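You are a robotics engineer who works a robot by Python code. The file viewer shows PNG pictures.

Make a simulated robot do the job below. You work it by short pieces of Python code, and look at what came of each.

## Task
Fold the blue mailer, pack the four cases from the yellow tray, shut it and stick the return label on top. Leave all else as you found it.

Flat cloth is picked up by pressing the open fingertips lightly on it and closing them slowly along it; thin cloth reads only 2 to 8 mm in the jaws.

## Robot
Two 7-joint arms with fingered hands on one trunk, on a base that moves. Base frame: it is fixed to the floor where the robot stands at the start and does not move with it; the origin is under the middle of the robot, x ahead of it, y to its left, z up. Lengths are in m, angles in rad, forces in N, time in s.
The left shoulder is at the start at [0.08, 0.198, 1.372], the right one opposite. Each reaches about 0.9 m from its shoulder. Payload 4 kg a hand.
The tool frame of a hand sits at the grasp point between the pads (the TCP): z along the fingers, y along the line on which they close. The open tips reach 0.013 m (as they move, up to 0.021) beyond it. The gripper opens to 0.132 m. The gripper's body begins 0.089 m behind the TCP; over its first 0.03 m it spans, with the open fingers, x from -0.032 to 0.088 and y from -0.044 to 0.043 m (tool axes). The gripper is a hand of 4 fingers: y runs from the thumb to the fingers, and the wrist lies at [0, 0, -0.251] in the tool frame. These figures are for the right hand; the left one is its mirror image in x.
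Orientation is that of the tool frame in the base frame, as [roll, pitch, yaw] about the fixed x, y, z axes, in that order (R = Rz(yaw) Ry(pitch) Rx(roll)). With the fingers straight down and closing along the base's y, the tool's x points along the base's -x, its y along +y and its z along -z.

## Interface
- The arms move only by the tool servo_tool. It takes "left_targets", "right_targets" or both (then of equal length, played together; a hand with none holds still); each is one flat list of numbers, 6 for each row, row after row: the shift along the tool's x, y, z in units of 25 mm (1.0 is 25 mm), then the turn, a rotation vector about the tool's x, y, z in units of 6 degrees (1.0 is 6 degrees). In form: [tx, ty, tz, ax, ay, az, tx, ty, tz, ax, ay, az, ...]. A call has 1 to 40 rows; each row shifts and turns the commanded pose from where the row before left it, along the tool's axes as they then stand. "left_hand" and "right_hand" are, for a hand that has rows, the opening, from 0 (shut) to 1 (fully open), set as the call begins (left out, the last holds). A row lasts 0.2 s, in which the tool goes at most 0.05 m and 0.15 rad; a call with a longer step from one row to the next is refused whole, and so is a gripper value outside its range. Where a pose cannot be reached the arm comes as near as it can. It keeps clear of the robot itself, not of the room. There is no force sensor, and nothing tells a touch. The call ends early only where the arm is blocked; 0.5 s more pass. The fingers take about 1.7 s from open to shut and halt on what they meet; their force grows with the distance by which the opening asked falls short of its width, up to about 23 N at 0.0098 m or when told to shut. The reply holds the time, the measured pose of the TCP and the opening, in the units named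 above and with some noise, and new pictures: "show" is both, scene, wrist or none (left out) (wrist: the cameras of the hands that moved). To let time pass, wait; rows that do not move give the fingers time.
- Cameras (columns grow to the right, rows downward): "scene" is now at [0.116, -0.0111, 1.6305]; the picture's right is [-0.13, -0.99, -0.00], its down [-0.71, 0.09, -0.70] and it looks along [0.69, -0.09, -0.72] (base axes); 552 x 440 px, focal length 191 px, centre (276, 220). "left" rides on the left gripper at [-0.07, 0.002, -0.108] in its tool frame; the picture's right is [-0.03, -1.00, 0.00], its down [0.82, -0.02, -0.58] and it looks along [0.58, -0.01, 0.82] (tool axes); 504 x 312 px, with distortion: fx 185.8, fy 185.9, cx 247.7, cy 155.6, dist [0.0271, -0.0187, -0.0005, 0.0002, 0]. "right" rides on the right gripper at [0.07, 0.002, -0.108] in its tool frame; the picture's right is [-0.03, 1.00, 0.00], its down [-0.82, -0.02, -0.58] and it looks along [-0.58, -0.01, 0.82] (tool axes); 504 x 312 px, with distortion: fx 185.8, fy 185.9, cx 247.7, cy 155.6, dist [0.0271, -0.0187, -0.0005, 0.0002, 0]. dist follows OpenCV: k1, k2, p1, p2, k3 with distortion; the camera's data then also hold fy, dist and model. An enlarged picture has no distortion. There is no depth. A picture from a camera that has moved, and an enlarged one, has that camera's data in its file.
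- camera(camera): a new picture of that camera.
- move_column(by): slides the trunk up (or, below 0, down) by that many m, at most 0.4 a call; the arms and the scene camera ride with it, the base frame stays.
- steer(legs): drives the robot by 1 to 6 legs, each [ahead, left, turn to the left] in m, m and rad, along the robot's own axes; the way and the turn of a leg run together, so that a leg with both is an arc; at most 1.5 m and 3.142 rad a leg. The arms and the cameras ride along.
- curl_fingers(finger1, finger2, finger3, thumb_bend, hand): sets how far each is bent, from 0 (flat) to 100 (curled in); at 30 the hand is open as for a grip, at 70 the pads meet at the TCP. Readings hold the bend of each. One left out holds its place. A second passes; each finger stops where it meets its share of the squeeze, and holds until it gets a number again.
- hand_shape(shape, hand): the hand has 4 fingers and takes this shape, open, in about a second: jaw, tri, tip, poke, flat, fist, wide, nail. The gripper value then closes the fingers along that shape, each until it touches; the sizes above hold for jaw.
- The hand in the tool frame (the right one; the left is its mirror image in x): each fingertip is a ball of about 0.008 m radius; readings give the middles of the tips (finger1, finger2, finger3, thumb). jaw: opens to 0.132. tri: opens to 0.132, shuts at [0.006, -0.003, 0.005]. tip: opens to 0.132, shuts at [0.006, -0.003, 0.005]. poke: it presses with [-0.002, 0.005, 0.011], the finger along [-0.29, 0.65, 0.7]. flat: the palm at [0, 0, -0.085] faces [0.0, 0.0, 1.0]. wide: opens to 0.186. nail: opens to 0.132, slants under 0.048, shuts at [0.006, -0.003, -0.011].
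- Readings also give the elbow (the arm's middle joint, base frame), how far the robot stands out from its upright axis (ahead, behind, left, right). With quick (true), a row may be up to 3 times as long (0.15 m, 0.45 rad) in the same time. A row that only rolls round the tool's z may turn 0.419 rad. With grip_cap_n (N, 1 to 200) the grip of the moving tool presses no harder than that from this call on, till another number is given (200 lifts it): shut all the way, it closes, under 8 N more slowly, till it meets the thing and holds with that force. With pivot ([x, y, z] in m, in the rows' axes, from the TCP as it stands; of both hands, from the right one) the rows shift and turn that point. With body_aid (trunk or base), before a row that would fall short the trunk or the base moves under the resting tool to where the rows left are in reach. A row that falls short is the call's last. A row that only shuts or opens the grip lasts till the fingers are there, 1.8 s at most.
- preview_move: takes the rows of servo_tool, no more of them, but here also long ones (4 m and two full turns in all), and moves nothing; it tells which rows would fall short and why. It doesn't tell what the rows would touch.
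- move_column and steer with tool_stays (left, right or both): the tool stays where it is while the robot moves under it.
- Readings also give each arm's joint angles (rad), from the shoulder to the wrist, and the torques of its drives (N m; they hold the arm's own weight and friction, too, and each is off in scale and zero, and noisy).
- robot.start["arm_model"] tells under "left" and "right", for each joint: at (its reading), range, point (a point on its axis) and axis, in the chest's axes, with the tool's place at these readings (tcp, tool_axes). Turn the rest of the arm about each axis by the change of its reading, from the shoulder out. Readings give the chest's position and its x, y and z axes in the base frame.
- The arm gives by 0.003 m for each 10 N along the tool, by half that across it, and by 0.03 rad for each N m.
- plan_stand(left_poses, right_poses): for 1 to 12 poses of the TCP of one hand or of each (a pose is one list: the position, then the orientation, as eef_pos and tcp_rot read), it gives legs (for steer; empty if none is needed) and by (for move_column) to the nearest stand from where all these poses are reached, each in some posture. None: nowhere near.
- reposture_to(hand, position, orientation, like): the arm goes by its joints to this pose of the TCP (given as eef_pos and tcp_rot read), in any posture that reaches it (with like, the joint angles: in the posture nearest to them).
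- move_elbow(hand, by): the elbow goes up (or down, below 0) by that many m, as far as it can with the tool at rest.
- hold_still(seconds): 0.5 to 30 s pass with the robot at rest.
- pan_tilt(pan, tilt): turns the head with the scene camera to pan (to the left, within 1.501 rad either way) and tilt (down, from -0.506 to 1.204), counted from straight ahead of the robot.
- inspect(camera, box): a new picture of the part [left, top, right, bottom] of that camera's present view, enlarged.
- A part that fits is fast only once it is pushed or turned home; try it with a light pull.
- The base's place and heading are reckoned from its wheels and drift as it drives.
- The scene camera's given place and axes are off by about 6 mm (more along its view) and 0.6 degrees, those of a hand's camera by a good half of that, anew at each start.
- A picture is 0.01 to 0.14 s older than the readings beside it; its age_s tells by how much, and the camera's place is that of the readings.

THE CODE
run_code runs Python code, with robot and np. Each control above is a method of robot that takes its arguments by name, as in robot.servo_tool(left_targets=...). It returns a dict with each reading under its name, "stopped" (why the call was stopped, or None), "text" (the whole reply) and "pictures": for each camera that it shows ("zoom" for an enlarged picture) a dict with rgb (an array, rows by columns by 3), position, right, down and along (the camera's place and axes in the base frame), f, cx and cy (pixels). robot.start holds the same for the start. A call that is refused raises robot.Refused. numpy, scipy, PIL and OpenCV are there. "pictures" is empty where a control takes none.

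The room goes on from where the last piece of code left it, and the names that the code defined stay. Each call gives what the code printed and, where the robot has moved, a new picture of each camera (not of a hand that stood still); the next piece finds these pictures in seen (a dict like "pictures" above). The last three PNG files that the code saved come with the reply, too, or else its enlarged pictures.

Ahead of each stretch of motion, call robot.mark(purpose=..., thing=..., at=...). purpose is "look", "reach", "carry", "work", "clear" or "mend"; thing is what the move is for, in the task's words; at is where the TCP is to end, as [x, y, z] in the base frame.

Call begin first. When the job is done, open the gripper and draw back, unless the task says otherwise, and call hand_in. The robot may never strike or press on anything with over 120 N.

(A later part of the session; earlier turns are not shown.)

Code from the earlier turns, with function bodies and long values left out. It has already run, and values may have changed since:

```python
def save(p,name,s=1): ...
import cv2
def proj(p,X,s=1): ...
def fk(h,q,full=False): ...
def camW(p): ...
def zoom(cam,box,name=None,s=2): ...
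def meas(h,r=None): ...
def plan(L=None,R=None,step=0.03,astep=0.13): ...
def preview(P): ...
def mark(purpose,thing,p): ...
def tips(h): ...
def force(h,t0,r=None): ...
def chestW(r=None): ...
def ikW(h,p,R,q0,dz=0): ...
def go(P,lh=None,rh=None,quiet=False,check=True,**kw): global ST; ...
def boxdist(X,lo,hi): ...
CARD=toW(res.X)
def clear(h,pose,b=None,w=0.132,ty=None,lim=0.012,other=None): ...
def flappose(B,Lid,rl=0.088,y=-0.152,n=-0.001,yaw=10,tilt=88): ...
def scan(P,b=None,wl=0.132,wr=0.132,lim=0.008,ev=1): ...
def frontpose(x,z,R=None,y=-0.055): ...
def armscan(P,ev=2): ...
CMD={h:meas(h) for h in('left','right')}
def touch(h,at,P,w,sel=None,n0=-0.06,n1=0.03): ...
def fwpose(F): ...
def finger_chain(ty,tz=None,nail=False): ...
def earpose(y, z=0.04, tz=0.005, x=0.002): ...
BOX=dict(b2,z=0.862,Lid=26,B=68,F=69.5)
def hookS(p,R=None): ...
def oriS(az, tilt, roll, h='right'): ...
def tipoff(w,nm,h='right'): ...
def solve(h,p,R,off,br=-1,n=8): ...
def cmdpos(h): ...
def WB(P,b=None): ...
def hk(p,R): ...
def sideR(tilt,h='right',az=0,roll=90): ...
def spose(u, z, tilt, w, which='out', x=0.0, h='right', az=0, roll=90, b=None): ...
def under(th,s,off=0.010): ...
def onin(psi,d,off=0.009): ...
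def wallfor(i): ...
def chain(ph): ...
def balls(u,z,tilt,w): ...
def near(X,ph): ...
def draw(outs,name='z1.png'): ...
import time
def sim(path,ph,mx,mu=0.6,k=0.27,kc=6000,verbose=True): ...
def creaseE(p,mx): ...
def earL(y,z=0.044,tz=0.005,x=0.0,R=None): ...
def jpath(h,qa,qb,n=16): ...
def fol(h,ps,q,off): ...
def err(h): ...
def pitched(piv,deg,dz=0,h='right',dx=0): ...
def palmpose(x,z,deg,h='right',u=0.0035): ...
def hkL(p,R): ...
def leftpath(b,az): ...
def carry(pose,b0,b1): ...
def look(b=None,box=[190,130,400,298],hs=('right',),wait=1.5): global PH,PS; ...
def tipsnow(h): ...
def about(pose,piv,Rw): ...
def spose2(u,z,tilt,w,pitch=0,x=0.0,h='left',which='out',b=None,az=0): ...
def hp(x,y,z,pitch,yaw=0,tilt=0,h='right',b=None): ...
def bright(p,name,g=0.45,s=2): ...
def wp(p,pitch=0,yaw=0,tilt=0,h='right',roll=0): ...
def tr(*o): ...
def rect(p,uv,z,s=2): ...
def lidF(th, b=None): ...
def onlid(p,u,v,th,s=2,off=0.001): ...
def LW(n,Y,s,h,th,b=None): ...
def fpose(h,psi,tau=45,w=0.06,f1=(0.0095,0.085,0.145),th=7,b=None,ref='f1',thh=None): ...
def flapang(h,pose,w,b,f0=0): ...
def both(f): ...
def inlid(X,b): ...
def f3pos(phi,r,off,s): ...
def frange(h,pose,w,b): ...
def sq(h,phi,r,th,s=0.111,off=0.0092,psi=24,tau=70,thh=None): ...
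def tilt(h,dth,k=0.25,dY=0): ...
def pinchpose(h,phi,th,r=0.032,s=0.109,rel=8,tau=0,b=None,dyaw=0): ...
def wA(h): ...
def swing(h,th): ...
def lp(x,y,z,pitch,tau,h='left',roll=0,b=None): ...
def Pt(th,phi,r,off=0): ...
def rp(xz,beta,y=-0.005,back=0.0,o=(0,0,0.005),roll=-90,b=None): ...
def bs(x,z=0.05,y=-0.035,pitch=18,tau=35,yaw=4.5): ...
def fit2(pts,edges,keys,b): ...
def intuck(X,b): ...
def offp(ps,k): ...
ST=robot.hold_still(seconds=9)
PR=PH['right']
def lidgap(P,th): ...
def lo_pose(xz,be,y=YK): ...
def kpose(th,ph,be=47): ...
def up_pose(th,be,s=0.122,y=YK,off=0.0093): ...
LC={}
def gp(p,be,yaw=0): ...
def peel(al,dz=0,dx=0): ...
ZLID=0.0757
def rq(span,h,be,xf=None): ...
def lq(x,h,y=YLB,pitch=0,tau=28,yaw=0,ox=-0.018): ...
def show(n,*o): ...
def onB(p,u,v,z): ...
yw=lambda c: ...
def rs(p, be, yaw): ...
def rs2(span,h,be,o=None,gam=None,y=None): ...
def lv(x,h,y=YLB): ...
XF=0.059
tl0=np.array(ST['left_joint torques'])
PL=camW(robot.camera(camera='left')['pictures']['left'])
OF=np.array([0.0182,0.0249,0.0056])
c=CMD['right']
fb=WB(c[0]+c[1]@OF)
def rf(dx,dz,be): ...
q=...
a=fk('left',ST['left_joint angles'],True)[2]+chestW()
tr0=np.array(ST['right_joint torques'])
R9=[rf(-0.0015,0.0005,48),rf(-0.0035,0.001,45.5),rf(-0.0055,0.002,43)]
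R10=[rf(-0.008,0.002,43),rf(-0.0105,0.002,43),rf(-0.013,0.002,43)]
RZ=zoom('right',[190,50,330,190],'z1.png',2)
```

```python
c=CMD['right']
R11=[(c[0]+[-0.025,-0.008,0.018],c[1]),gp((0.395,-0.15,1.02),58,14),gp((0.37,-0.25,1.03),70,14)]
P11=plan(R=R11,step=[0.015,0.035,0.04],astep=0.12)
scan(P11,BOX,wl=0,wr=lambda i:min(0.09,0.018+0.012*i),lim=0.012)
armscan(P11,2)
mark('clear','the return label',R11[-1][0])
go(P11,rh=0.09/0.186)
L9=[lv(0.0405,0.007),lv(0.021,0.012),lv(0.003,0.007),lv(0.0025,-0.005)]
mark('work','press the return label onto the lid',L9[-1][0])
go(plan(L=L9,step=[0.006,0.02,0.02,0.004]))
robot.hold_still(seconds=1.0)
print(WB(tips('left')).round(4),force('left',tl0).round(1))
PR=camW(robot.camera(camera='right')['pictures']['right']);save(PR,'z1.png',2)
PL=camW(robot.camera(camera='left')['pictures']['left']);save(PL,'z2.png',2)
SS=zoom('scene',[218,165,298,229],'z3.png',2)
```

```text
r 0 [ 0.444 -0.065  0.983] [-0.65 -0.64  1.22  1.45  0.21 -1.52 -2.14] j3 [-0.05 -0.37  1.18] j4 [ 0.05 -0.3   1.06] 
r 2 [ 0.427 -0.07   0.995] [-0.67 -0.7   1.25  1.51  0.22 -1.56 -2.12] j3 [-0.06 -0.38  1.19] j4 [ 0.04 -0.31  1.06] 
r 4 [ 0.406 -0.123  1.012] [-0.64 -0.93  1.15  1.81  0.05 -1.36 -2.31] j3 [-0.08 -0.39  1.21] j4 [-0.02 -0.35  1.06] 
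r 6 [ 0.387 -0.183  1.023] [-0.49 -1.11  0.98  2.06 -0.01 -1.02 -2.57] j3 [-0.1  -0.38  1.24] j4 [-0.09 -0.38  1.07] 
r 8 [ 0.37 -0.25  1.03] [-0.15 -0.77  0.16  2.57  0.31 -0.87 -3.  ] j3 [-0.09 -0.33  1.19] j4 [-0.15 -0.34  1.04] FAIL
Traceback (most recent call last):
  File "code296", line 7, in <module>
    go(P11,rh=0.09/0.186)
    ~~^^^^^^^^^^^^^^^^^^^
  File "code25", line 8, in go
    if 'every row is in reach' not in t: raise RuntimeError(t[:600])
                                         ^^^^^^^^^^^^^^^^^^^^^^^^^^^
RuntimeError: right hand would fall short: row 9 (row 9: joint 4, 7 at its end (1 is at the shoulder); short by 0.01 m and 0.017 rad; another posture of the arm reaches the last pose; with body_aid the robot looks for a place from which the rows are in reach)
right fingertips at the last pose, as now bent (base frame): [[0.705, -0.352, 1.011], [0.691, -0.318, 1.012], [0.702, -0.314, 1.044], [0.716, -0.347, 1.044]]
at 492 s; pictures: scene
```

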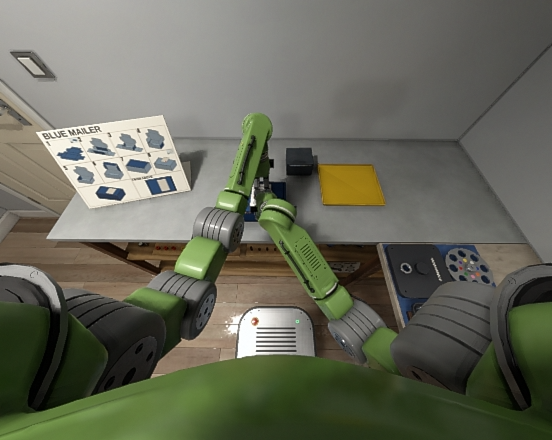

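```python
R11=[(c[0]+[-0.022,-0.008,0.02],c[1]),gp((0.425,-0.15,1.03),48,10),gp((0.44,-0.26,1.045),50,0)]
P11=plan(R=R11,step=[0.015,0.035,0.04],astep=0.12)
scan(P11,BOX,wl=0,wr=lambda i:min(0.09,0.018+0.012*i),lim=0.015)
armscan(P11,2);preview(P11)
```

```text
r 0 [ 0.445 -0.065  0.984] [-0.65 -0.63  1.22  1.44  0.21 -1.52 -2.15] j3 [-0.05 -0.37  1.18] j4 [ 0.05 -0.3   1.06] 
r 2 [ 0.43  -0.07   0.997] [-0.67 -0.69  1.25  1.5   0.22 -1.57 -2.12] j3 [-0.06 -0.38  1.19] j4 [ 0.04 -0.3   1.06] 
r 4 [ 0.427 -0.123  1.019] [-0.59 -0.81  1.27  1.65  0.2  -1.6  -2.26] j3 [-0.07 -0.38  1.2 ] j4 [ 0.02 -0.32  1.07] 
r 6 [ 0.43  -0.187  1.035] [-0.45 -0.9   1.27  1.78  0.21 -1.58 -2.38] j3 [-0.09 -0.37  1.21] j4 [-0.01 -0.33  1.07] 
r 8 [ 0.44  -0.26   1.045] [-0.24 -0.94  1.26  1.84  0.27 -1.55 -2.48] j3 [-0.1  -0.34  1.22] j4 [-0.02 -0.32  1.07] 
9 rows: every row is in reach
right fingertips at the last pose, as now bent (base frame): [[0.765, -0.352, 1.028], [0.76, -0.317, 1.029], [0.782, -0.313, 1.055], [0.787, -0.349, 1.055]]
at 492 s; pictures: scene
```

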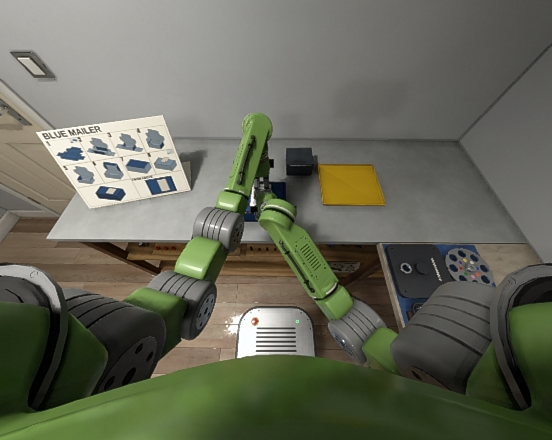

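```python
P11=plan(R=R11,step=[0.017,0.035,0.04],astep=0.12)
bad=[clear('right',w,BOX,w=min(0.08,0.018+0.022*(i+1)),lim=0.008,other=('left',meas('left'),0)) for i,w in enumerate(P11['right'])];print(bad)
assert not any(bad)
mark('clear','the return label',R11[-1][0])
go(P11,rh=0.08/0.186)
L9=[lv(0.0405,0.007),lv(0.021,0.012),lv(0.003,0.007),lv(0.0025,-0.005)]
mark('work','press the return label onto the lid',L9[-1][0])
go(plan(L=L9,step=[0.006,0.02,0.02,0.004]))
robot.hold_still(seconds=1.0)
print(WB(tips('left')).round(4),force('left',tl0).round(1))
PR=camW(robot.camera(camera='right')['pictures']['right']);save(PR,'z1.png',2)
PL=camW(robot.camera(camera='left')['pictures']['left']);save(PL,'z2.png',2)
SS=zoom('scene',[218,165,298,229],'z3.png',2)
```

```text
[{}, {}, {}, {}, {}, {}, {}, {}]
right pos [ 0.4408 -0.261   1.0462] err mm [ 0.8 -1.   1.2] rot err deg [0.2 0.1 0.1] w 0.0793 q [-0.237, -0.935, 1.264, 1.833, 0.278, -1.553, -2.487] tau [-0.81, 3.83, 8.04, 6.51, -0.15, 0.69, -0.08]
left pos [ 0.5138 -0.0634  0.9503] err mm [ 0.5 -1.4  4.6] rot err deg [-0.2 -0.1 -0.1] w 0.0 q [-0.281, 0.216, 0.997, 0.728, 0.998, -2.515, -1.878] tau [-0.18, 10.7, 8.54, 4.35, -0.23, -0.03, 0.11]
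[[-0.0023 -0.003   0.0832]
 [-0.0007 -0.0383  0.0842]
 [ 0.0098 -0.039   0.0838]
 [ 0.01   -0.0021  0.0832]] [-2.6 -0.6 11.6]
at 498 s; pictures: scene, right, left, z1.png, z2.png, z3.png
```

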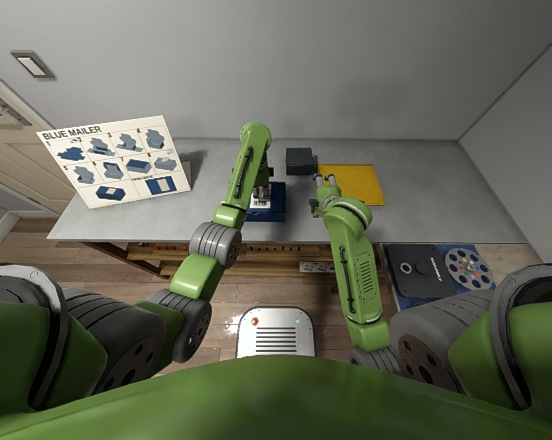

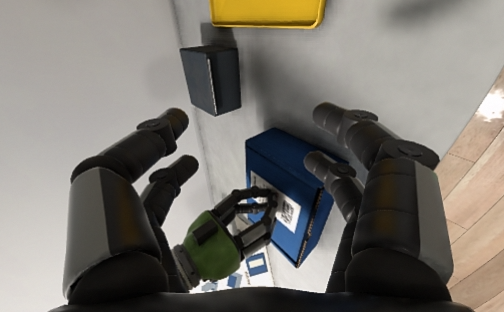

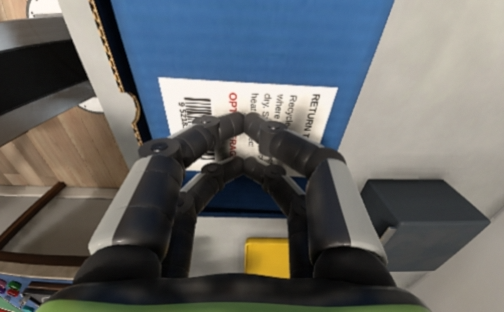

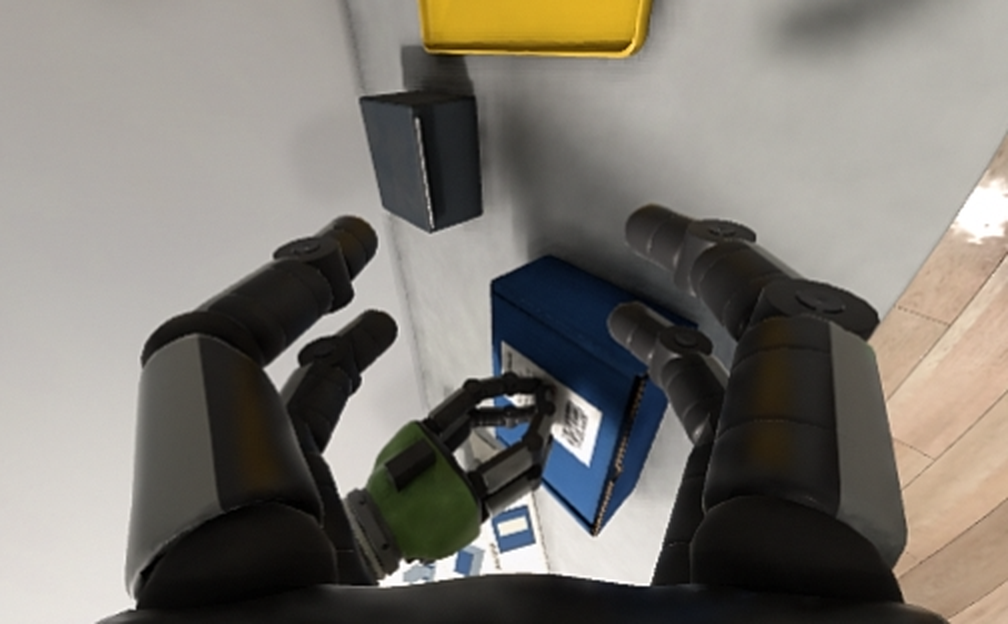

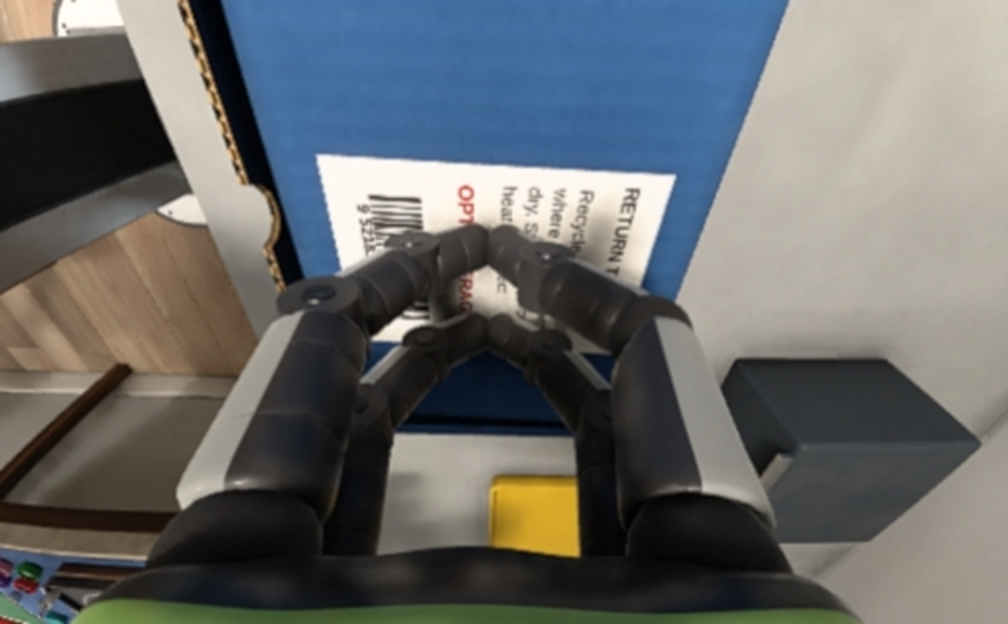

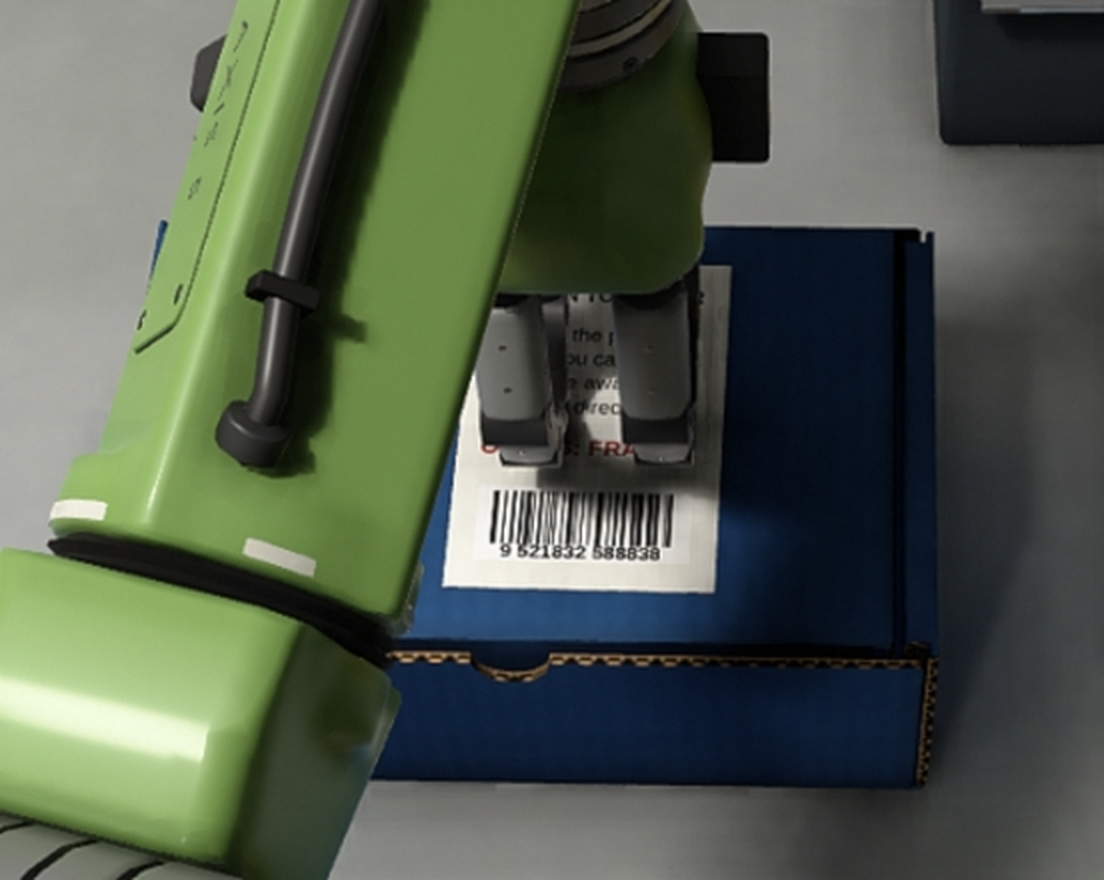

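```python
L10=[lv(0.0025,0.005),lv(-0.018,0.010),lv(-0.0375,0.005),lv(-0.038,-0.0065)]
mark('work','press the return label onto the lid',L10[-1][0])
go(plan(L=L10,step=[0.006,0.022,0.022,0.004]))
robot.hold_still(seconds=1.0)
print(WB(tips('left')).round(4),force('left',tl0).round(1))
RZ=zoom('right',[230,150,350,280],'z1.png',2)
PL=camW(robot.camera(camera='left')['pictures']['left']);save(PL,'z2.png',2)
SS=zoom('scene',[218,165,298,229],'z3.png',2)
```

```text
left pos [ 0.4723 -0.0626  0.9496] err mm [-0.5 -1.3  5.4] rot err deg [-0.1 -0.1 -0.1] w 0.0 q [-0.304, 0.005, 1.171, 0.791, 1.049, -2.58, -1.803] tau [-0.61, 10.52, 8.89, 4.25, 0.19, 0.21, 0.13]
[[-0.0438 -0.0029  0.0826]
 [-0.0438 -0.0388  0.083 ]
 [-0.0317 -0.039   0.083 ]
 [-0.0315 -0.0021  0.0826]] [-1.1  0.9 11.3]
at 501 s; pictures: scene, left, z1.png, z2.png, z3.png
```

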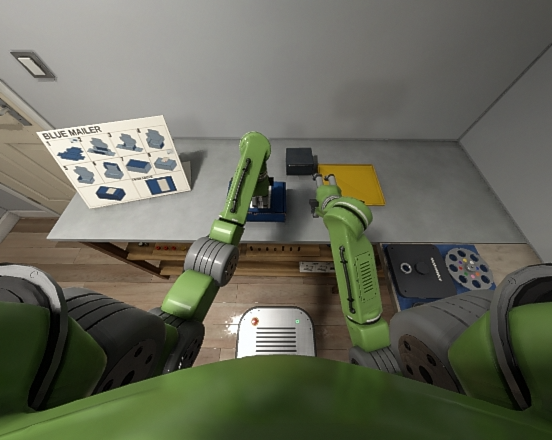

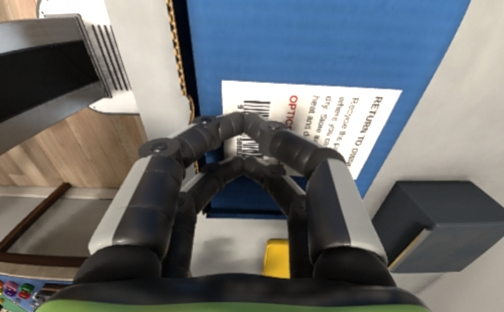

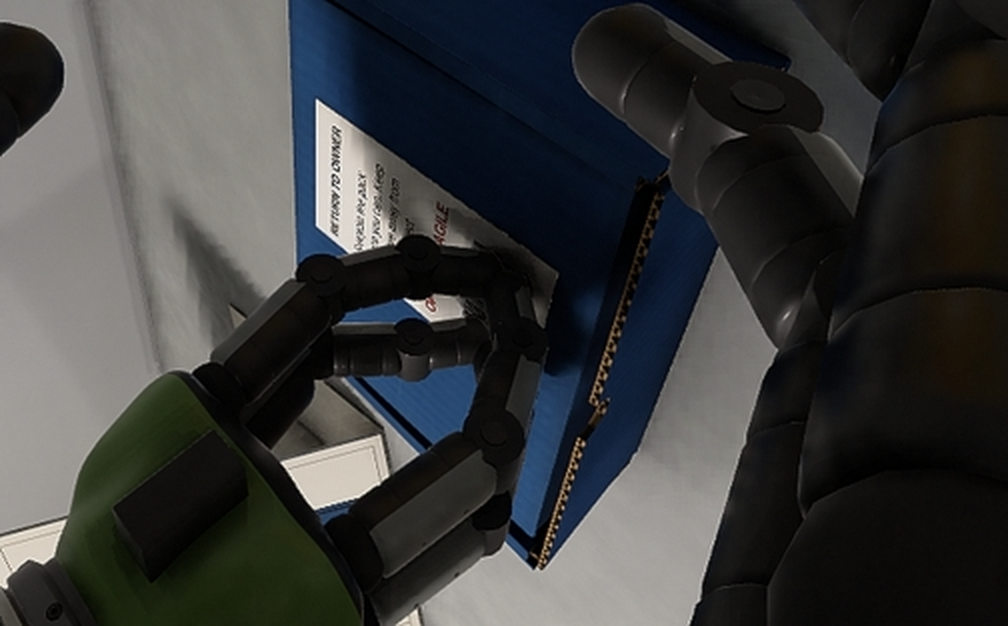

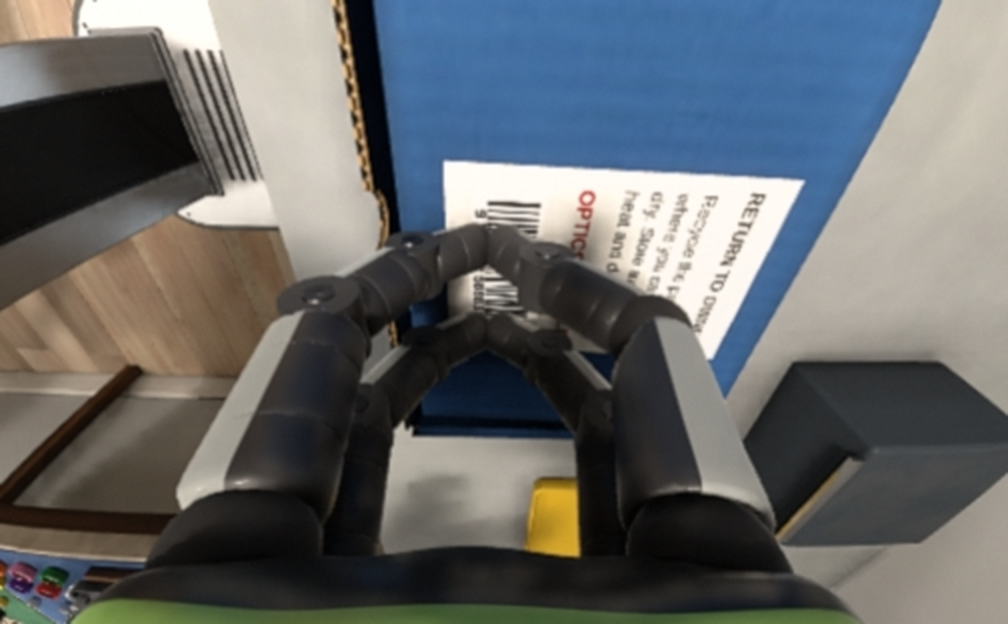

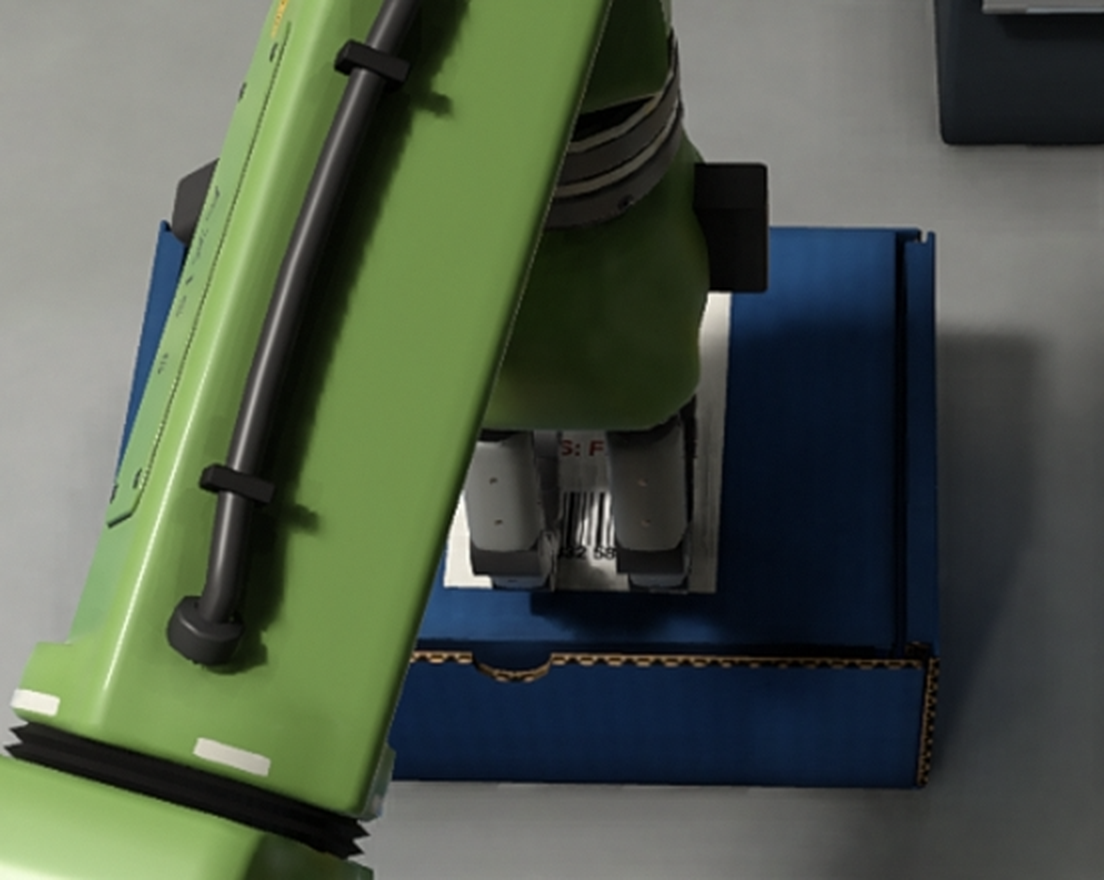

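```python
L11=[lv(-0.038,0.025)]
L12=[lq(-0.05,0.08,y=0.04,pitch=6,tau=4,ox=0),lq(-0.07,0.11,y=0.16,pitch=16,tau=8,ox=0)]
Pf=plan(L=L11+L12,step=[0.012,0.035,0.04])
bad=[clear('left',w,BOX,w=min(0.09,max(0,0.018*(i-0))),lim=0.015,other=('right',meas('right'),0.08)) for i,w in enumerate(Pf['left'])];print(bad)
armscan(Pf,2);preview(Pf)
```

```text
[{'Lid': ('f3tip', 7)}, {}, {}, {}, {}, {}, {}, {}, {}, {}]
l 0 [ 0.473 -0.061  0.955] [-0.31  0.02  1.18  0.77  1.06 -2.6  -1.79] j3 [0.03 0.08 1.15] j4 [0.19 0.03 1.12] 
l 2 [ 0.473 -0.061  0.976] [-0.31  0.02  1.26  0.71  1.11 -2.66 -1.74] j3 [0.03 0.08 1.15] j4 [0.19 0.03 1.13] 
l 4 [ 0.465 -0.021  1.012] [-0.21 -0.14  1.45  0.79  1.21 -2.73 -1.76] j3 [0.   0.09 1.15] j4 [0.17 0.05 1.14] 
l 6 [0.457 0.029 1.038] [-0.07 -0.28  1.56  0.91  1.29 -2.76 -1.85] j3 [-0.02  0.08  1.15] j4 [0.15 0.07 1.14] 
l 8 [0.447 0.089 1.053] [ 0.11 -0.39  1.58  1.07  1.37 -2.76 -1.99] j3 [-0.04  0.07  1.16] j4 [0.13 0.09 1.13] 
l 9 [0.443 0.119 1.06 ] [ 0.21 -0.41  1.58  1.12  1.42 -2.76 -2.07] j3 [-0.04  0.07  1.16] j4 [0.13 0.1  1.13] 
10 rows: every row is in reach
left fingertips at the last pose, as now bent (base frame): [[0.707, 0.059, 1.052], [0.711, 0.023, 1.057], [0.721, 0.025, 1.06], [0.718, 0.06, 1.055]]
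at 501 s; pictures: scene
```

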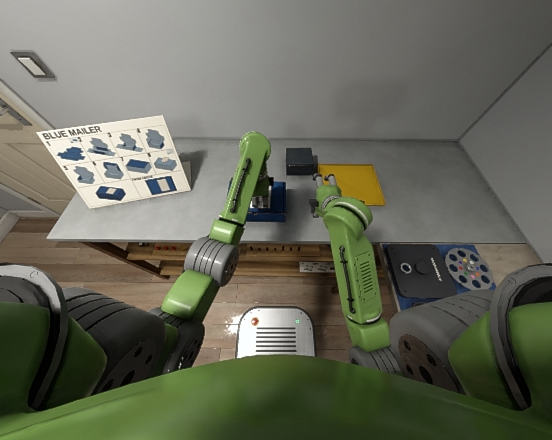

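```python
L12=[lq(-0.045,0.075,y=0.05,pitch=16,tau=5,ox=0),lq(-0.06,0.10,y=0.19,pitch=36,tau=10,ox=0)]
Pf=plan(L=L11+L12,step=[0.012,0.035,0.04],astep=0.12)
bad=[clear('left',w,BOX,w=min(0.08,max(0,0.018*(i-2))),lim=0.03,other=('right',meas('right'),0.08)) for i,w in enumerate(Pf['left'])];print(bad)
assert not any(bad[4:])
armscan(Pf,3)
mark('clear','the labelled blue mailer',L12[-1][0])
go({'left':Pf['left'][:3]},quiet=True)
go({'left':Pf['left'][3:]},lh=0.08/0.186)
robot.hold_still(seconds=4)
SS=zoom('scene',[218,170,298,230],'z1.png',2)
RZ=zoom('right',[230,120,360,280],'z2.png',2);save(dict(RZ,rgb=np.clip(RZ['rgb']*1.5,0,255).astype(np.uint8)),'z2.png',2)
PL=camW(robot.camera(camera='left')['pictures']['left']);save(PL,'z3.png',2)
```

```text
[{'F': ('f12', 21), 'Lid': ('f3tip', 7), 'Tk': ('f12', 20)}, {'F': ('f12', 29), 'Lid': ('f3tip', 18), 'Tk': ('f1tip', 28)}, {'Lid': ('f3tip', 28)}, {}, {}, {}, {}, {}, {}, {}]
l 0 [ 0.473 -0.061  0.955] [-0.31  0.02  1.18  0.77  1.06 -2.6  -1.79] j3 [0.03 0.08 1.15] j4 [0.19 0.03 1.12] 
l 3 [ 0.47  -0.038  0.992] [-0.26 -0.11  1.32  0.87  1.1  -2.64 -1.8 ] j3 [0.01 0.09 1.15] j4 [0.17 0.04 1.12] 
l 6 [0.462 0.044 1.032] [-0.02 -0.37  1.31  1.37  1.11 -2.51 -2.11] j3 [-0.03  0.08  1.16] j4 [0.12 0.08 1.09] 
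l 9 [0.452 0.149 1.05 ] [ 0.39 -0.44  1.14  1.67  1.25 -2.3  -2.55] j3 [-0.04  0.05  1.16] j4 [0.09 0.1  1.06] 
left pos [0.4502 0.148  1.0497] err mm [-1.5 -1.5  0. ] rot err deg [ 0.  -0.1  0.2] w 0.0801 q [0.398, -0.562, 1.281, 1.593, 1.189, -2.206, -2.632] tau [-1.0, 6.07, 11.11, 6.14, 0.29, 0.46, 0.13]
at 508 s; pictures: scene, left, z1.png, z2.png, z3.png
```

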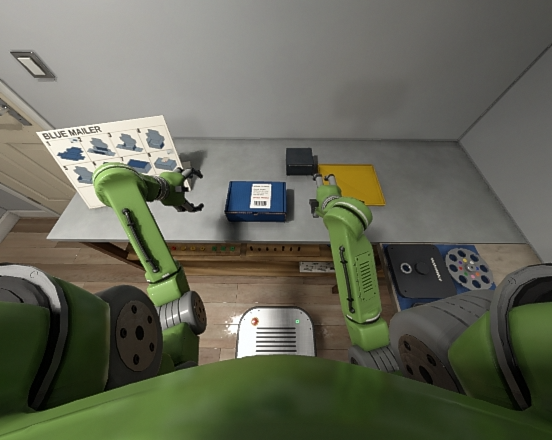

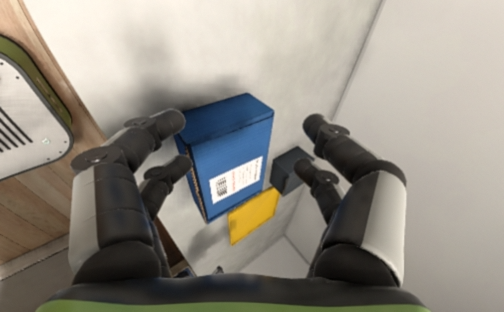

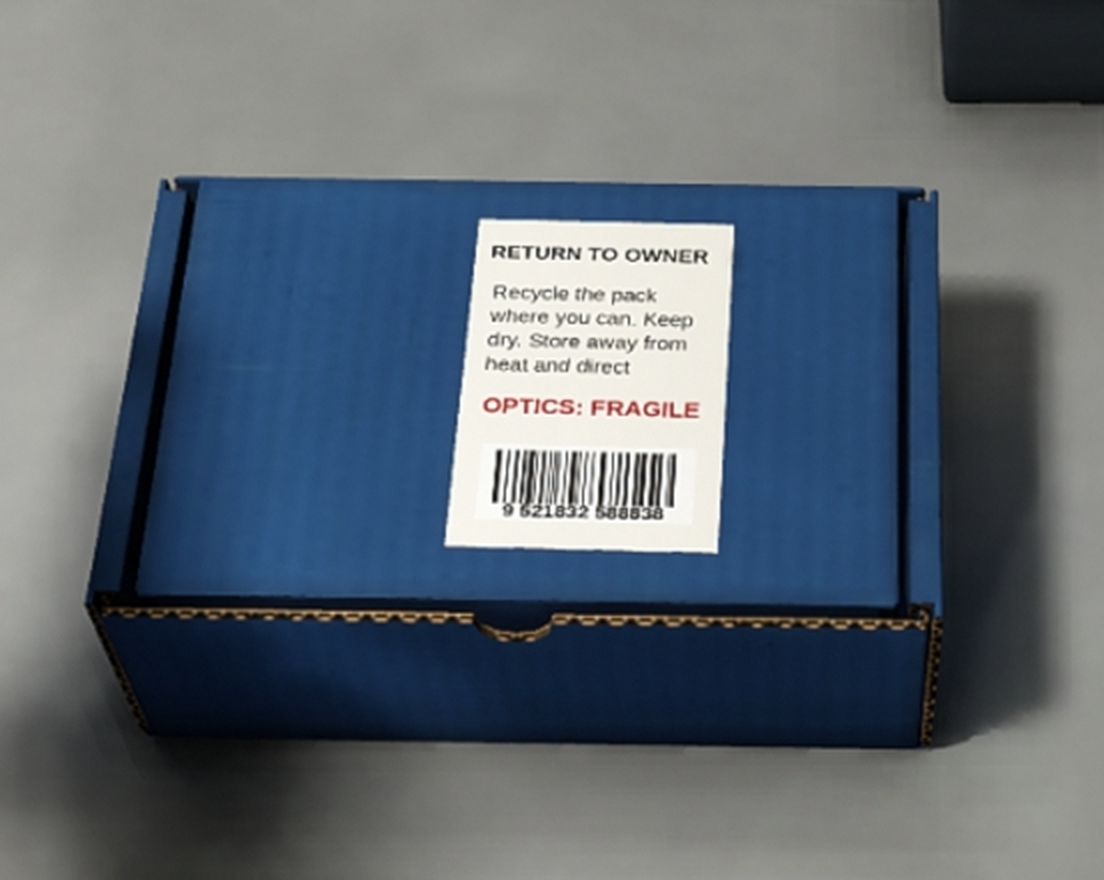

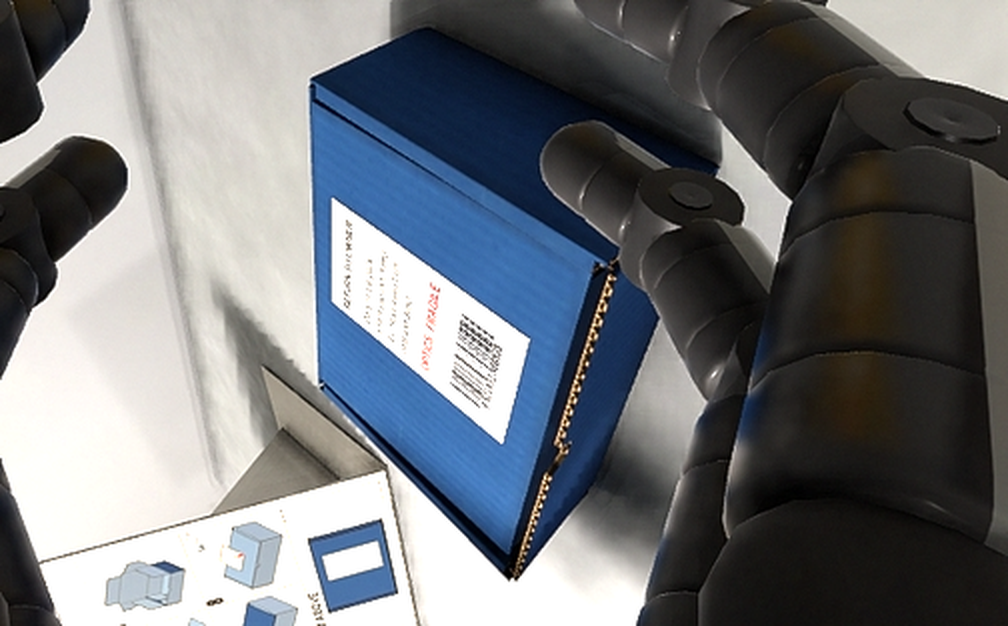

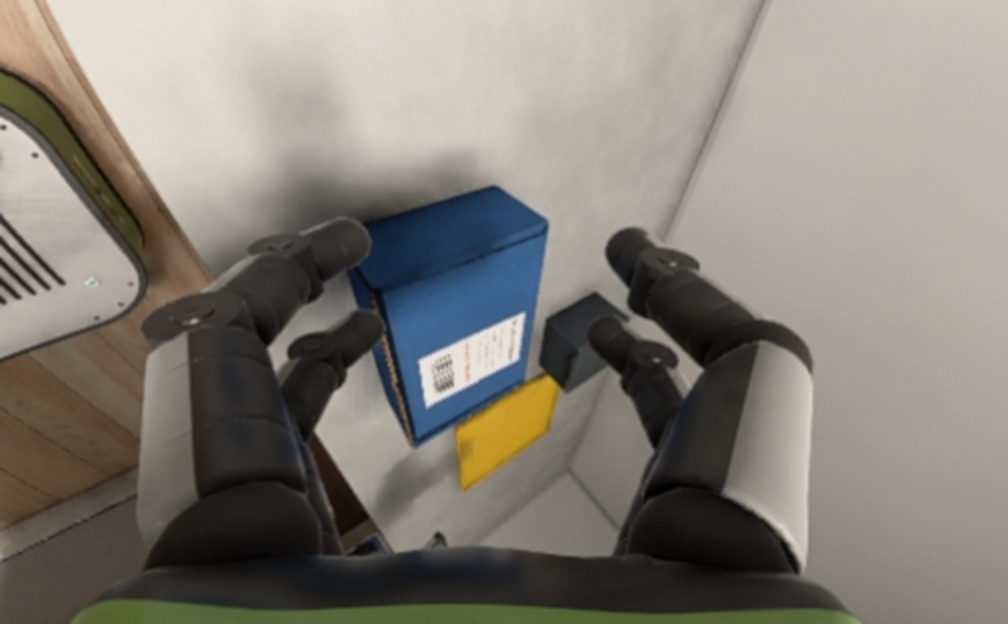

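```python
for n,a,c_ in[('FL',(480,219),(332,301)),('FR',(734,225),(332,197)),('NR',(718,553),(531,339)),('NL',(445,545),(503,444))]:
    X,e=tr((SS,*a,2),(RZ,*c_,2));print(n,WB(X).round(4),e)
for n,a,c_ in[('box back R',(937,191),(311,80)),('box front L',(85,605),(513,579)),('lid front L',(136,594),(511,553))]:
    X,e=tr((SS,*a,2),(RZ,*c_,2));print(n,WB(X).round(4),e)
P0=camW(robot.start['pictures']['scene']) if 'pictures' in robot.start and 'scene' in robot.start['pictures'] else None
PN=camW(robot.camera(camera='scene')['pictures']['scene'])
pts=np.array([LC['dNL'][0],LC['dFL'][0],LC['dFR'][0]]+[onB(PN,2*u,2*v,0.874) for u,v in[(318,165),(376,165),(386,205),(324,205)]]+list(CARD))
for p_,n in((P0,'z1.png'),(PN,'z2.png')):
    if p_ is None: continue
    im=cv2.resize(p_['rgb'],None,fx=2,fy=2,interpolation=cv2.INTER_CUBIC)
    for u in proj(p_,pts,2): cv2.circle(im,tuple(u.astype(int)),4,(255,0,0),1)
    save(im,n)
LZ=zoom('left',[170,80,300,240],'z3.png',2)
```

```text
FL [0.062  0.0201 0.0742] 1.0
FR [ 0.061  -0.0566  0.0742] 0.7
NR [-0.0552 -0.0551  0.0701] 1.2
NL [-0.0536  0.0219  0.0698] 1.5
box back R [ 0.0749 -0.1181  0.0744] 0.6
box front L [-0.0754  0.1203  0.0697] 2.3
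lid front L [-0.0691  0.1078  0.0658] 2.1
at 508 s; pictures: z1.png, z2.png, z3.png
```

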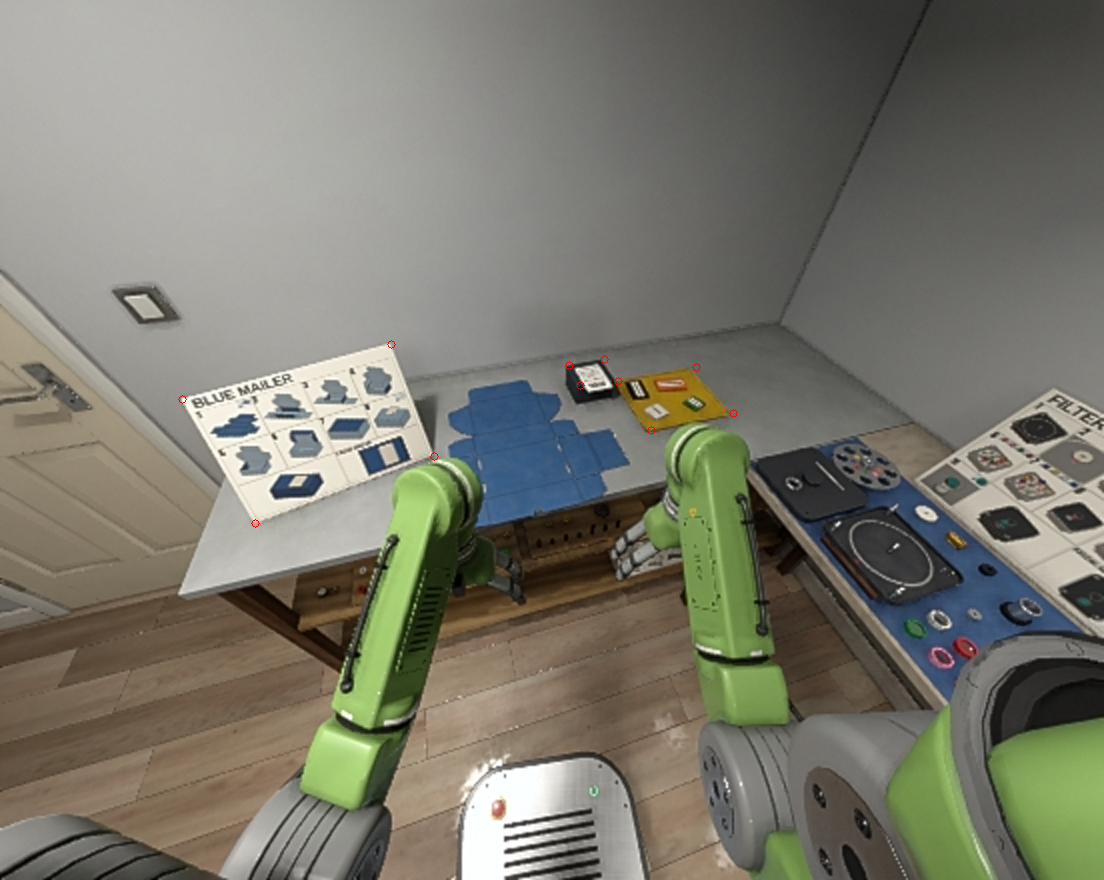

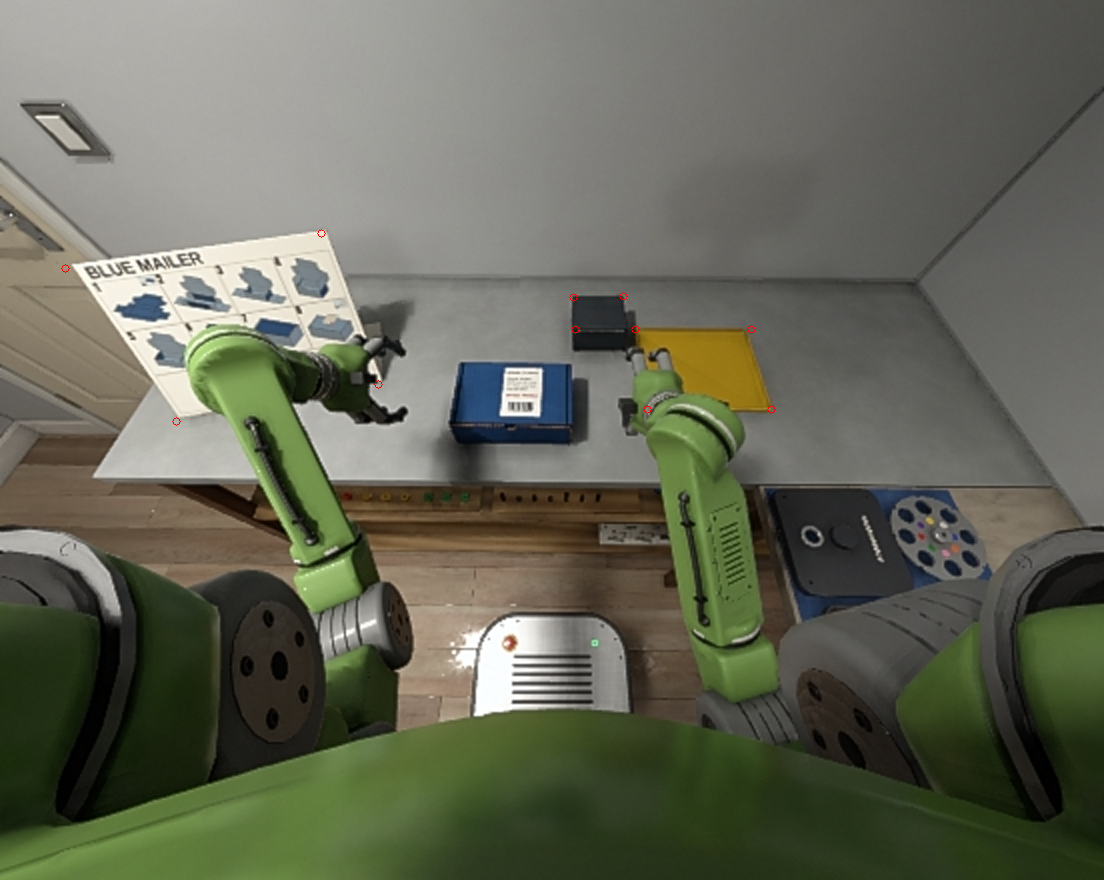

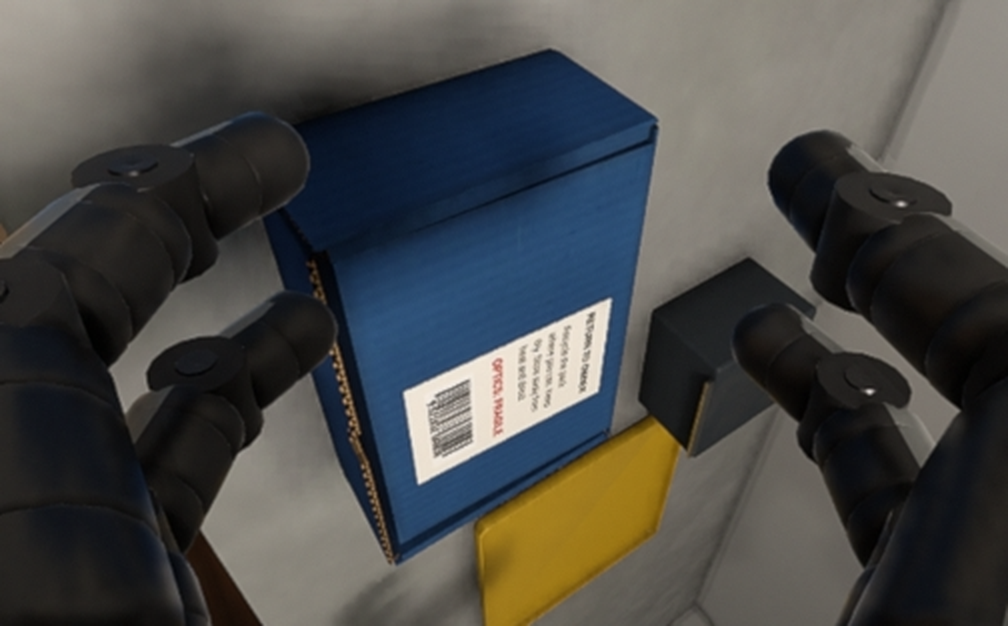

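Request:
hand_in()

```text
Handed in.
```

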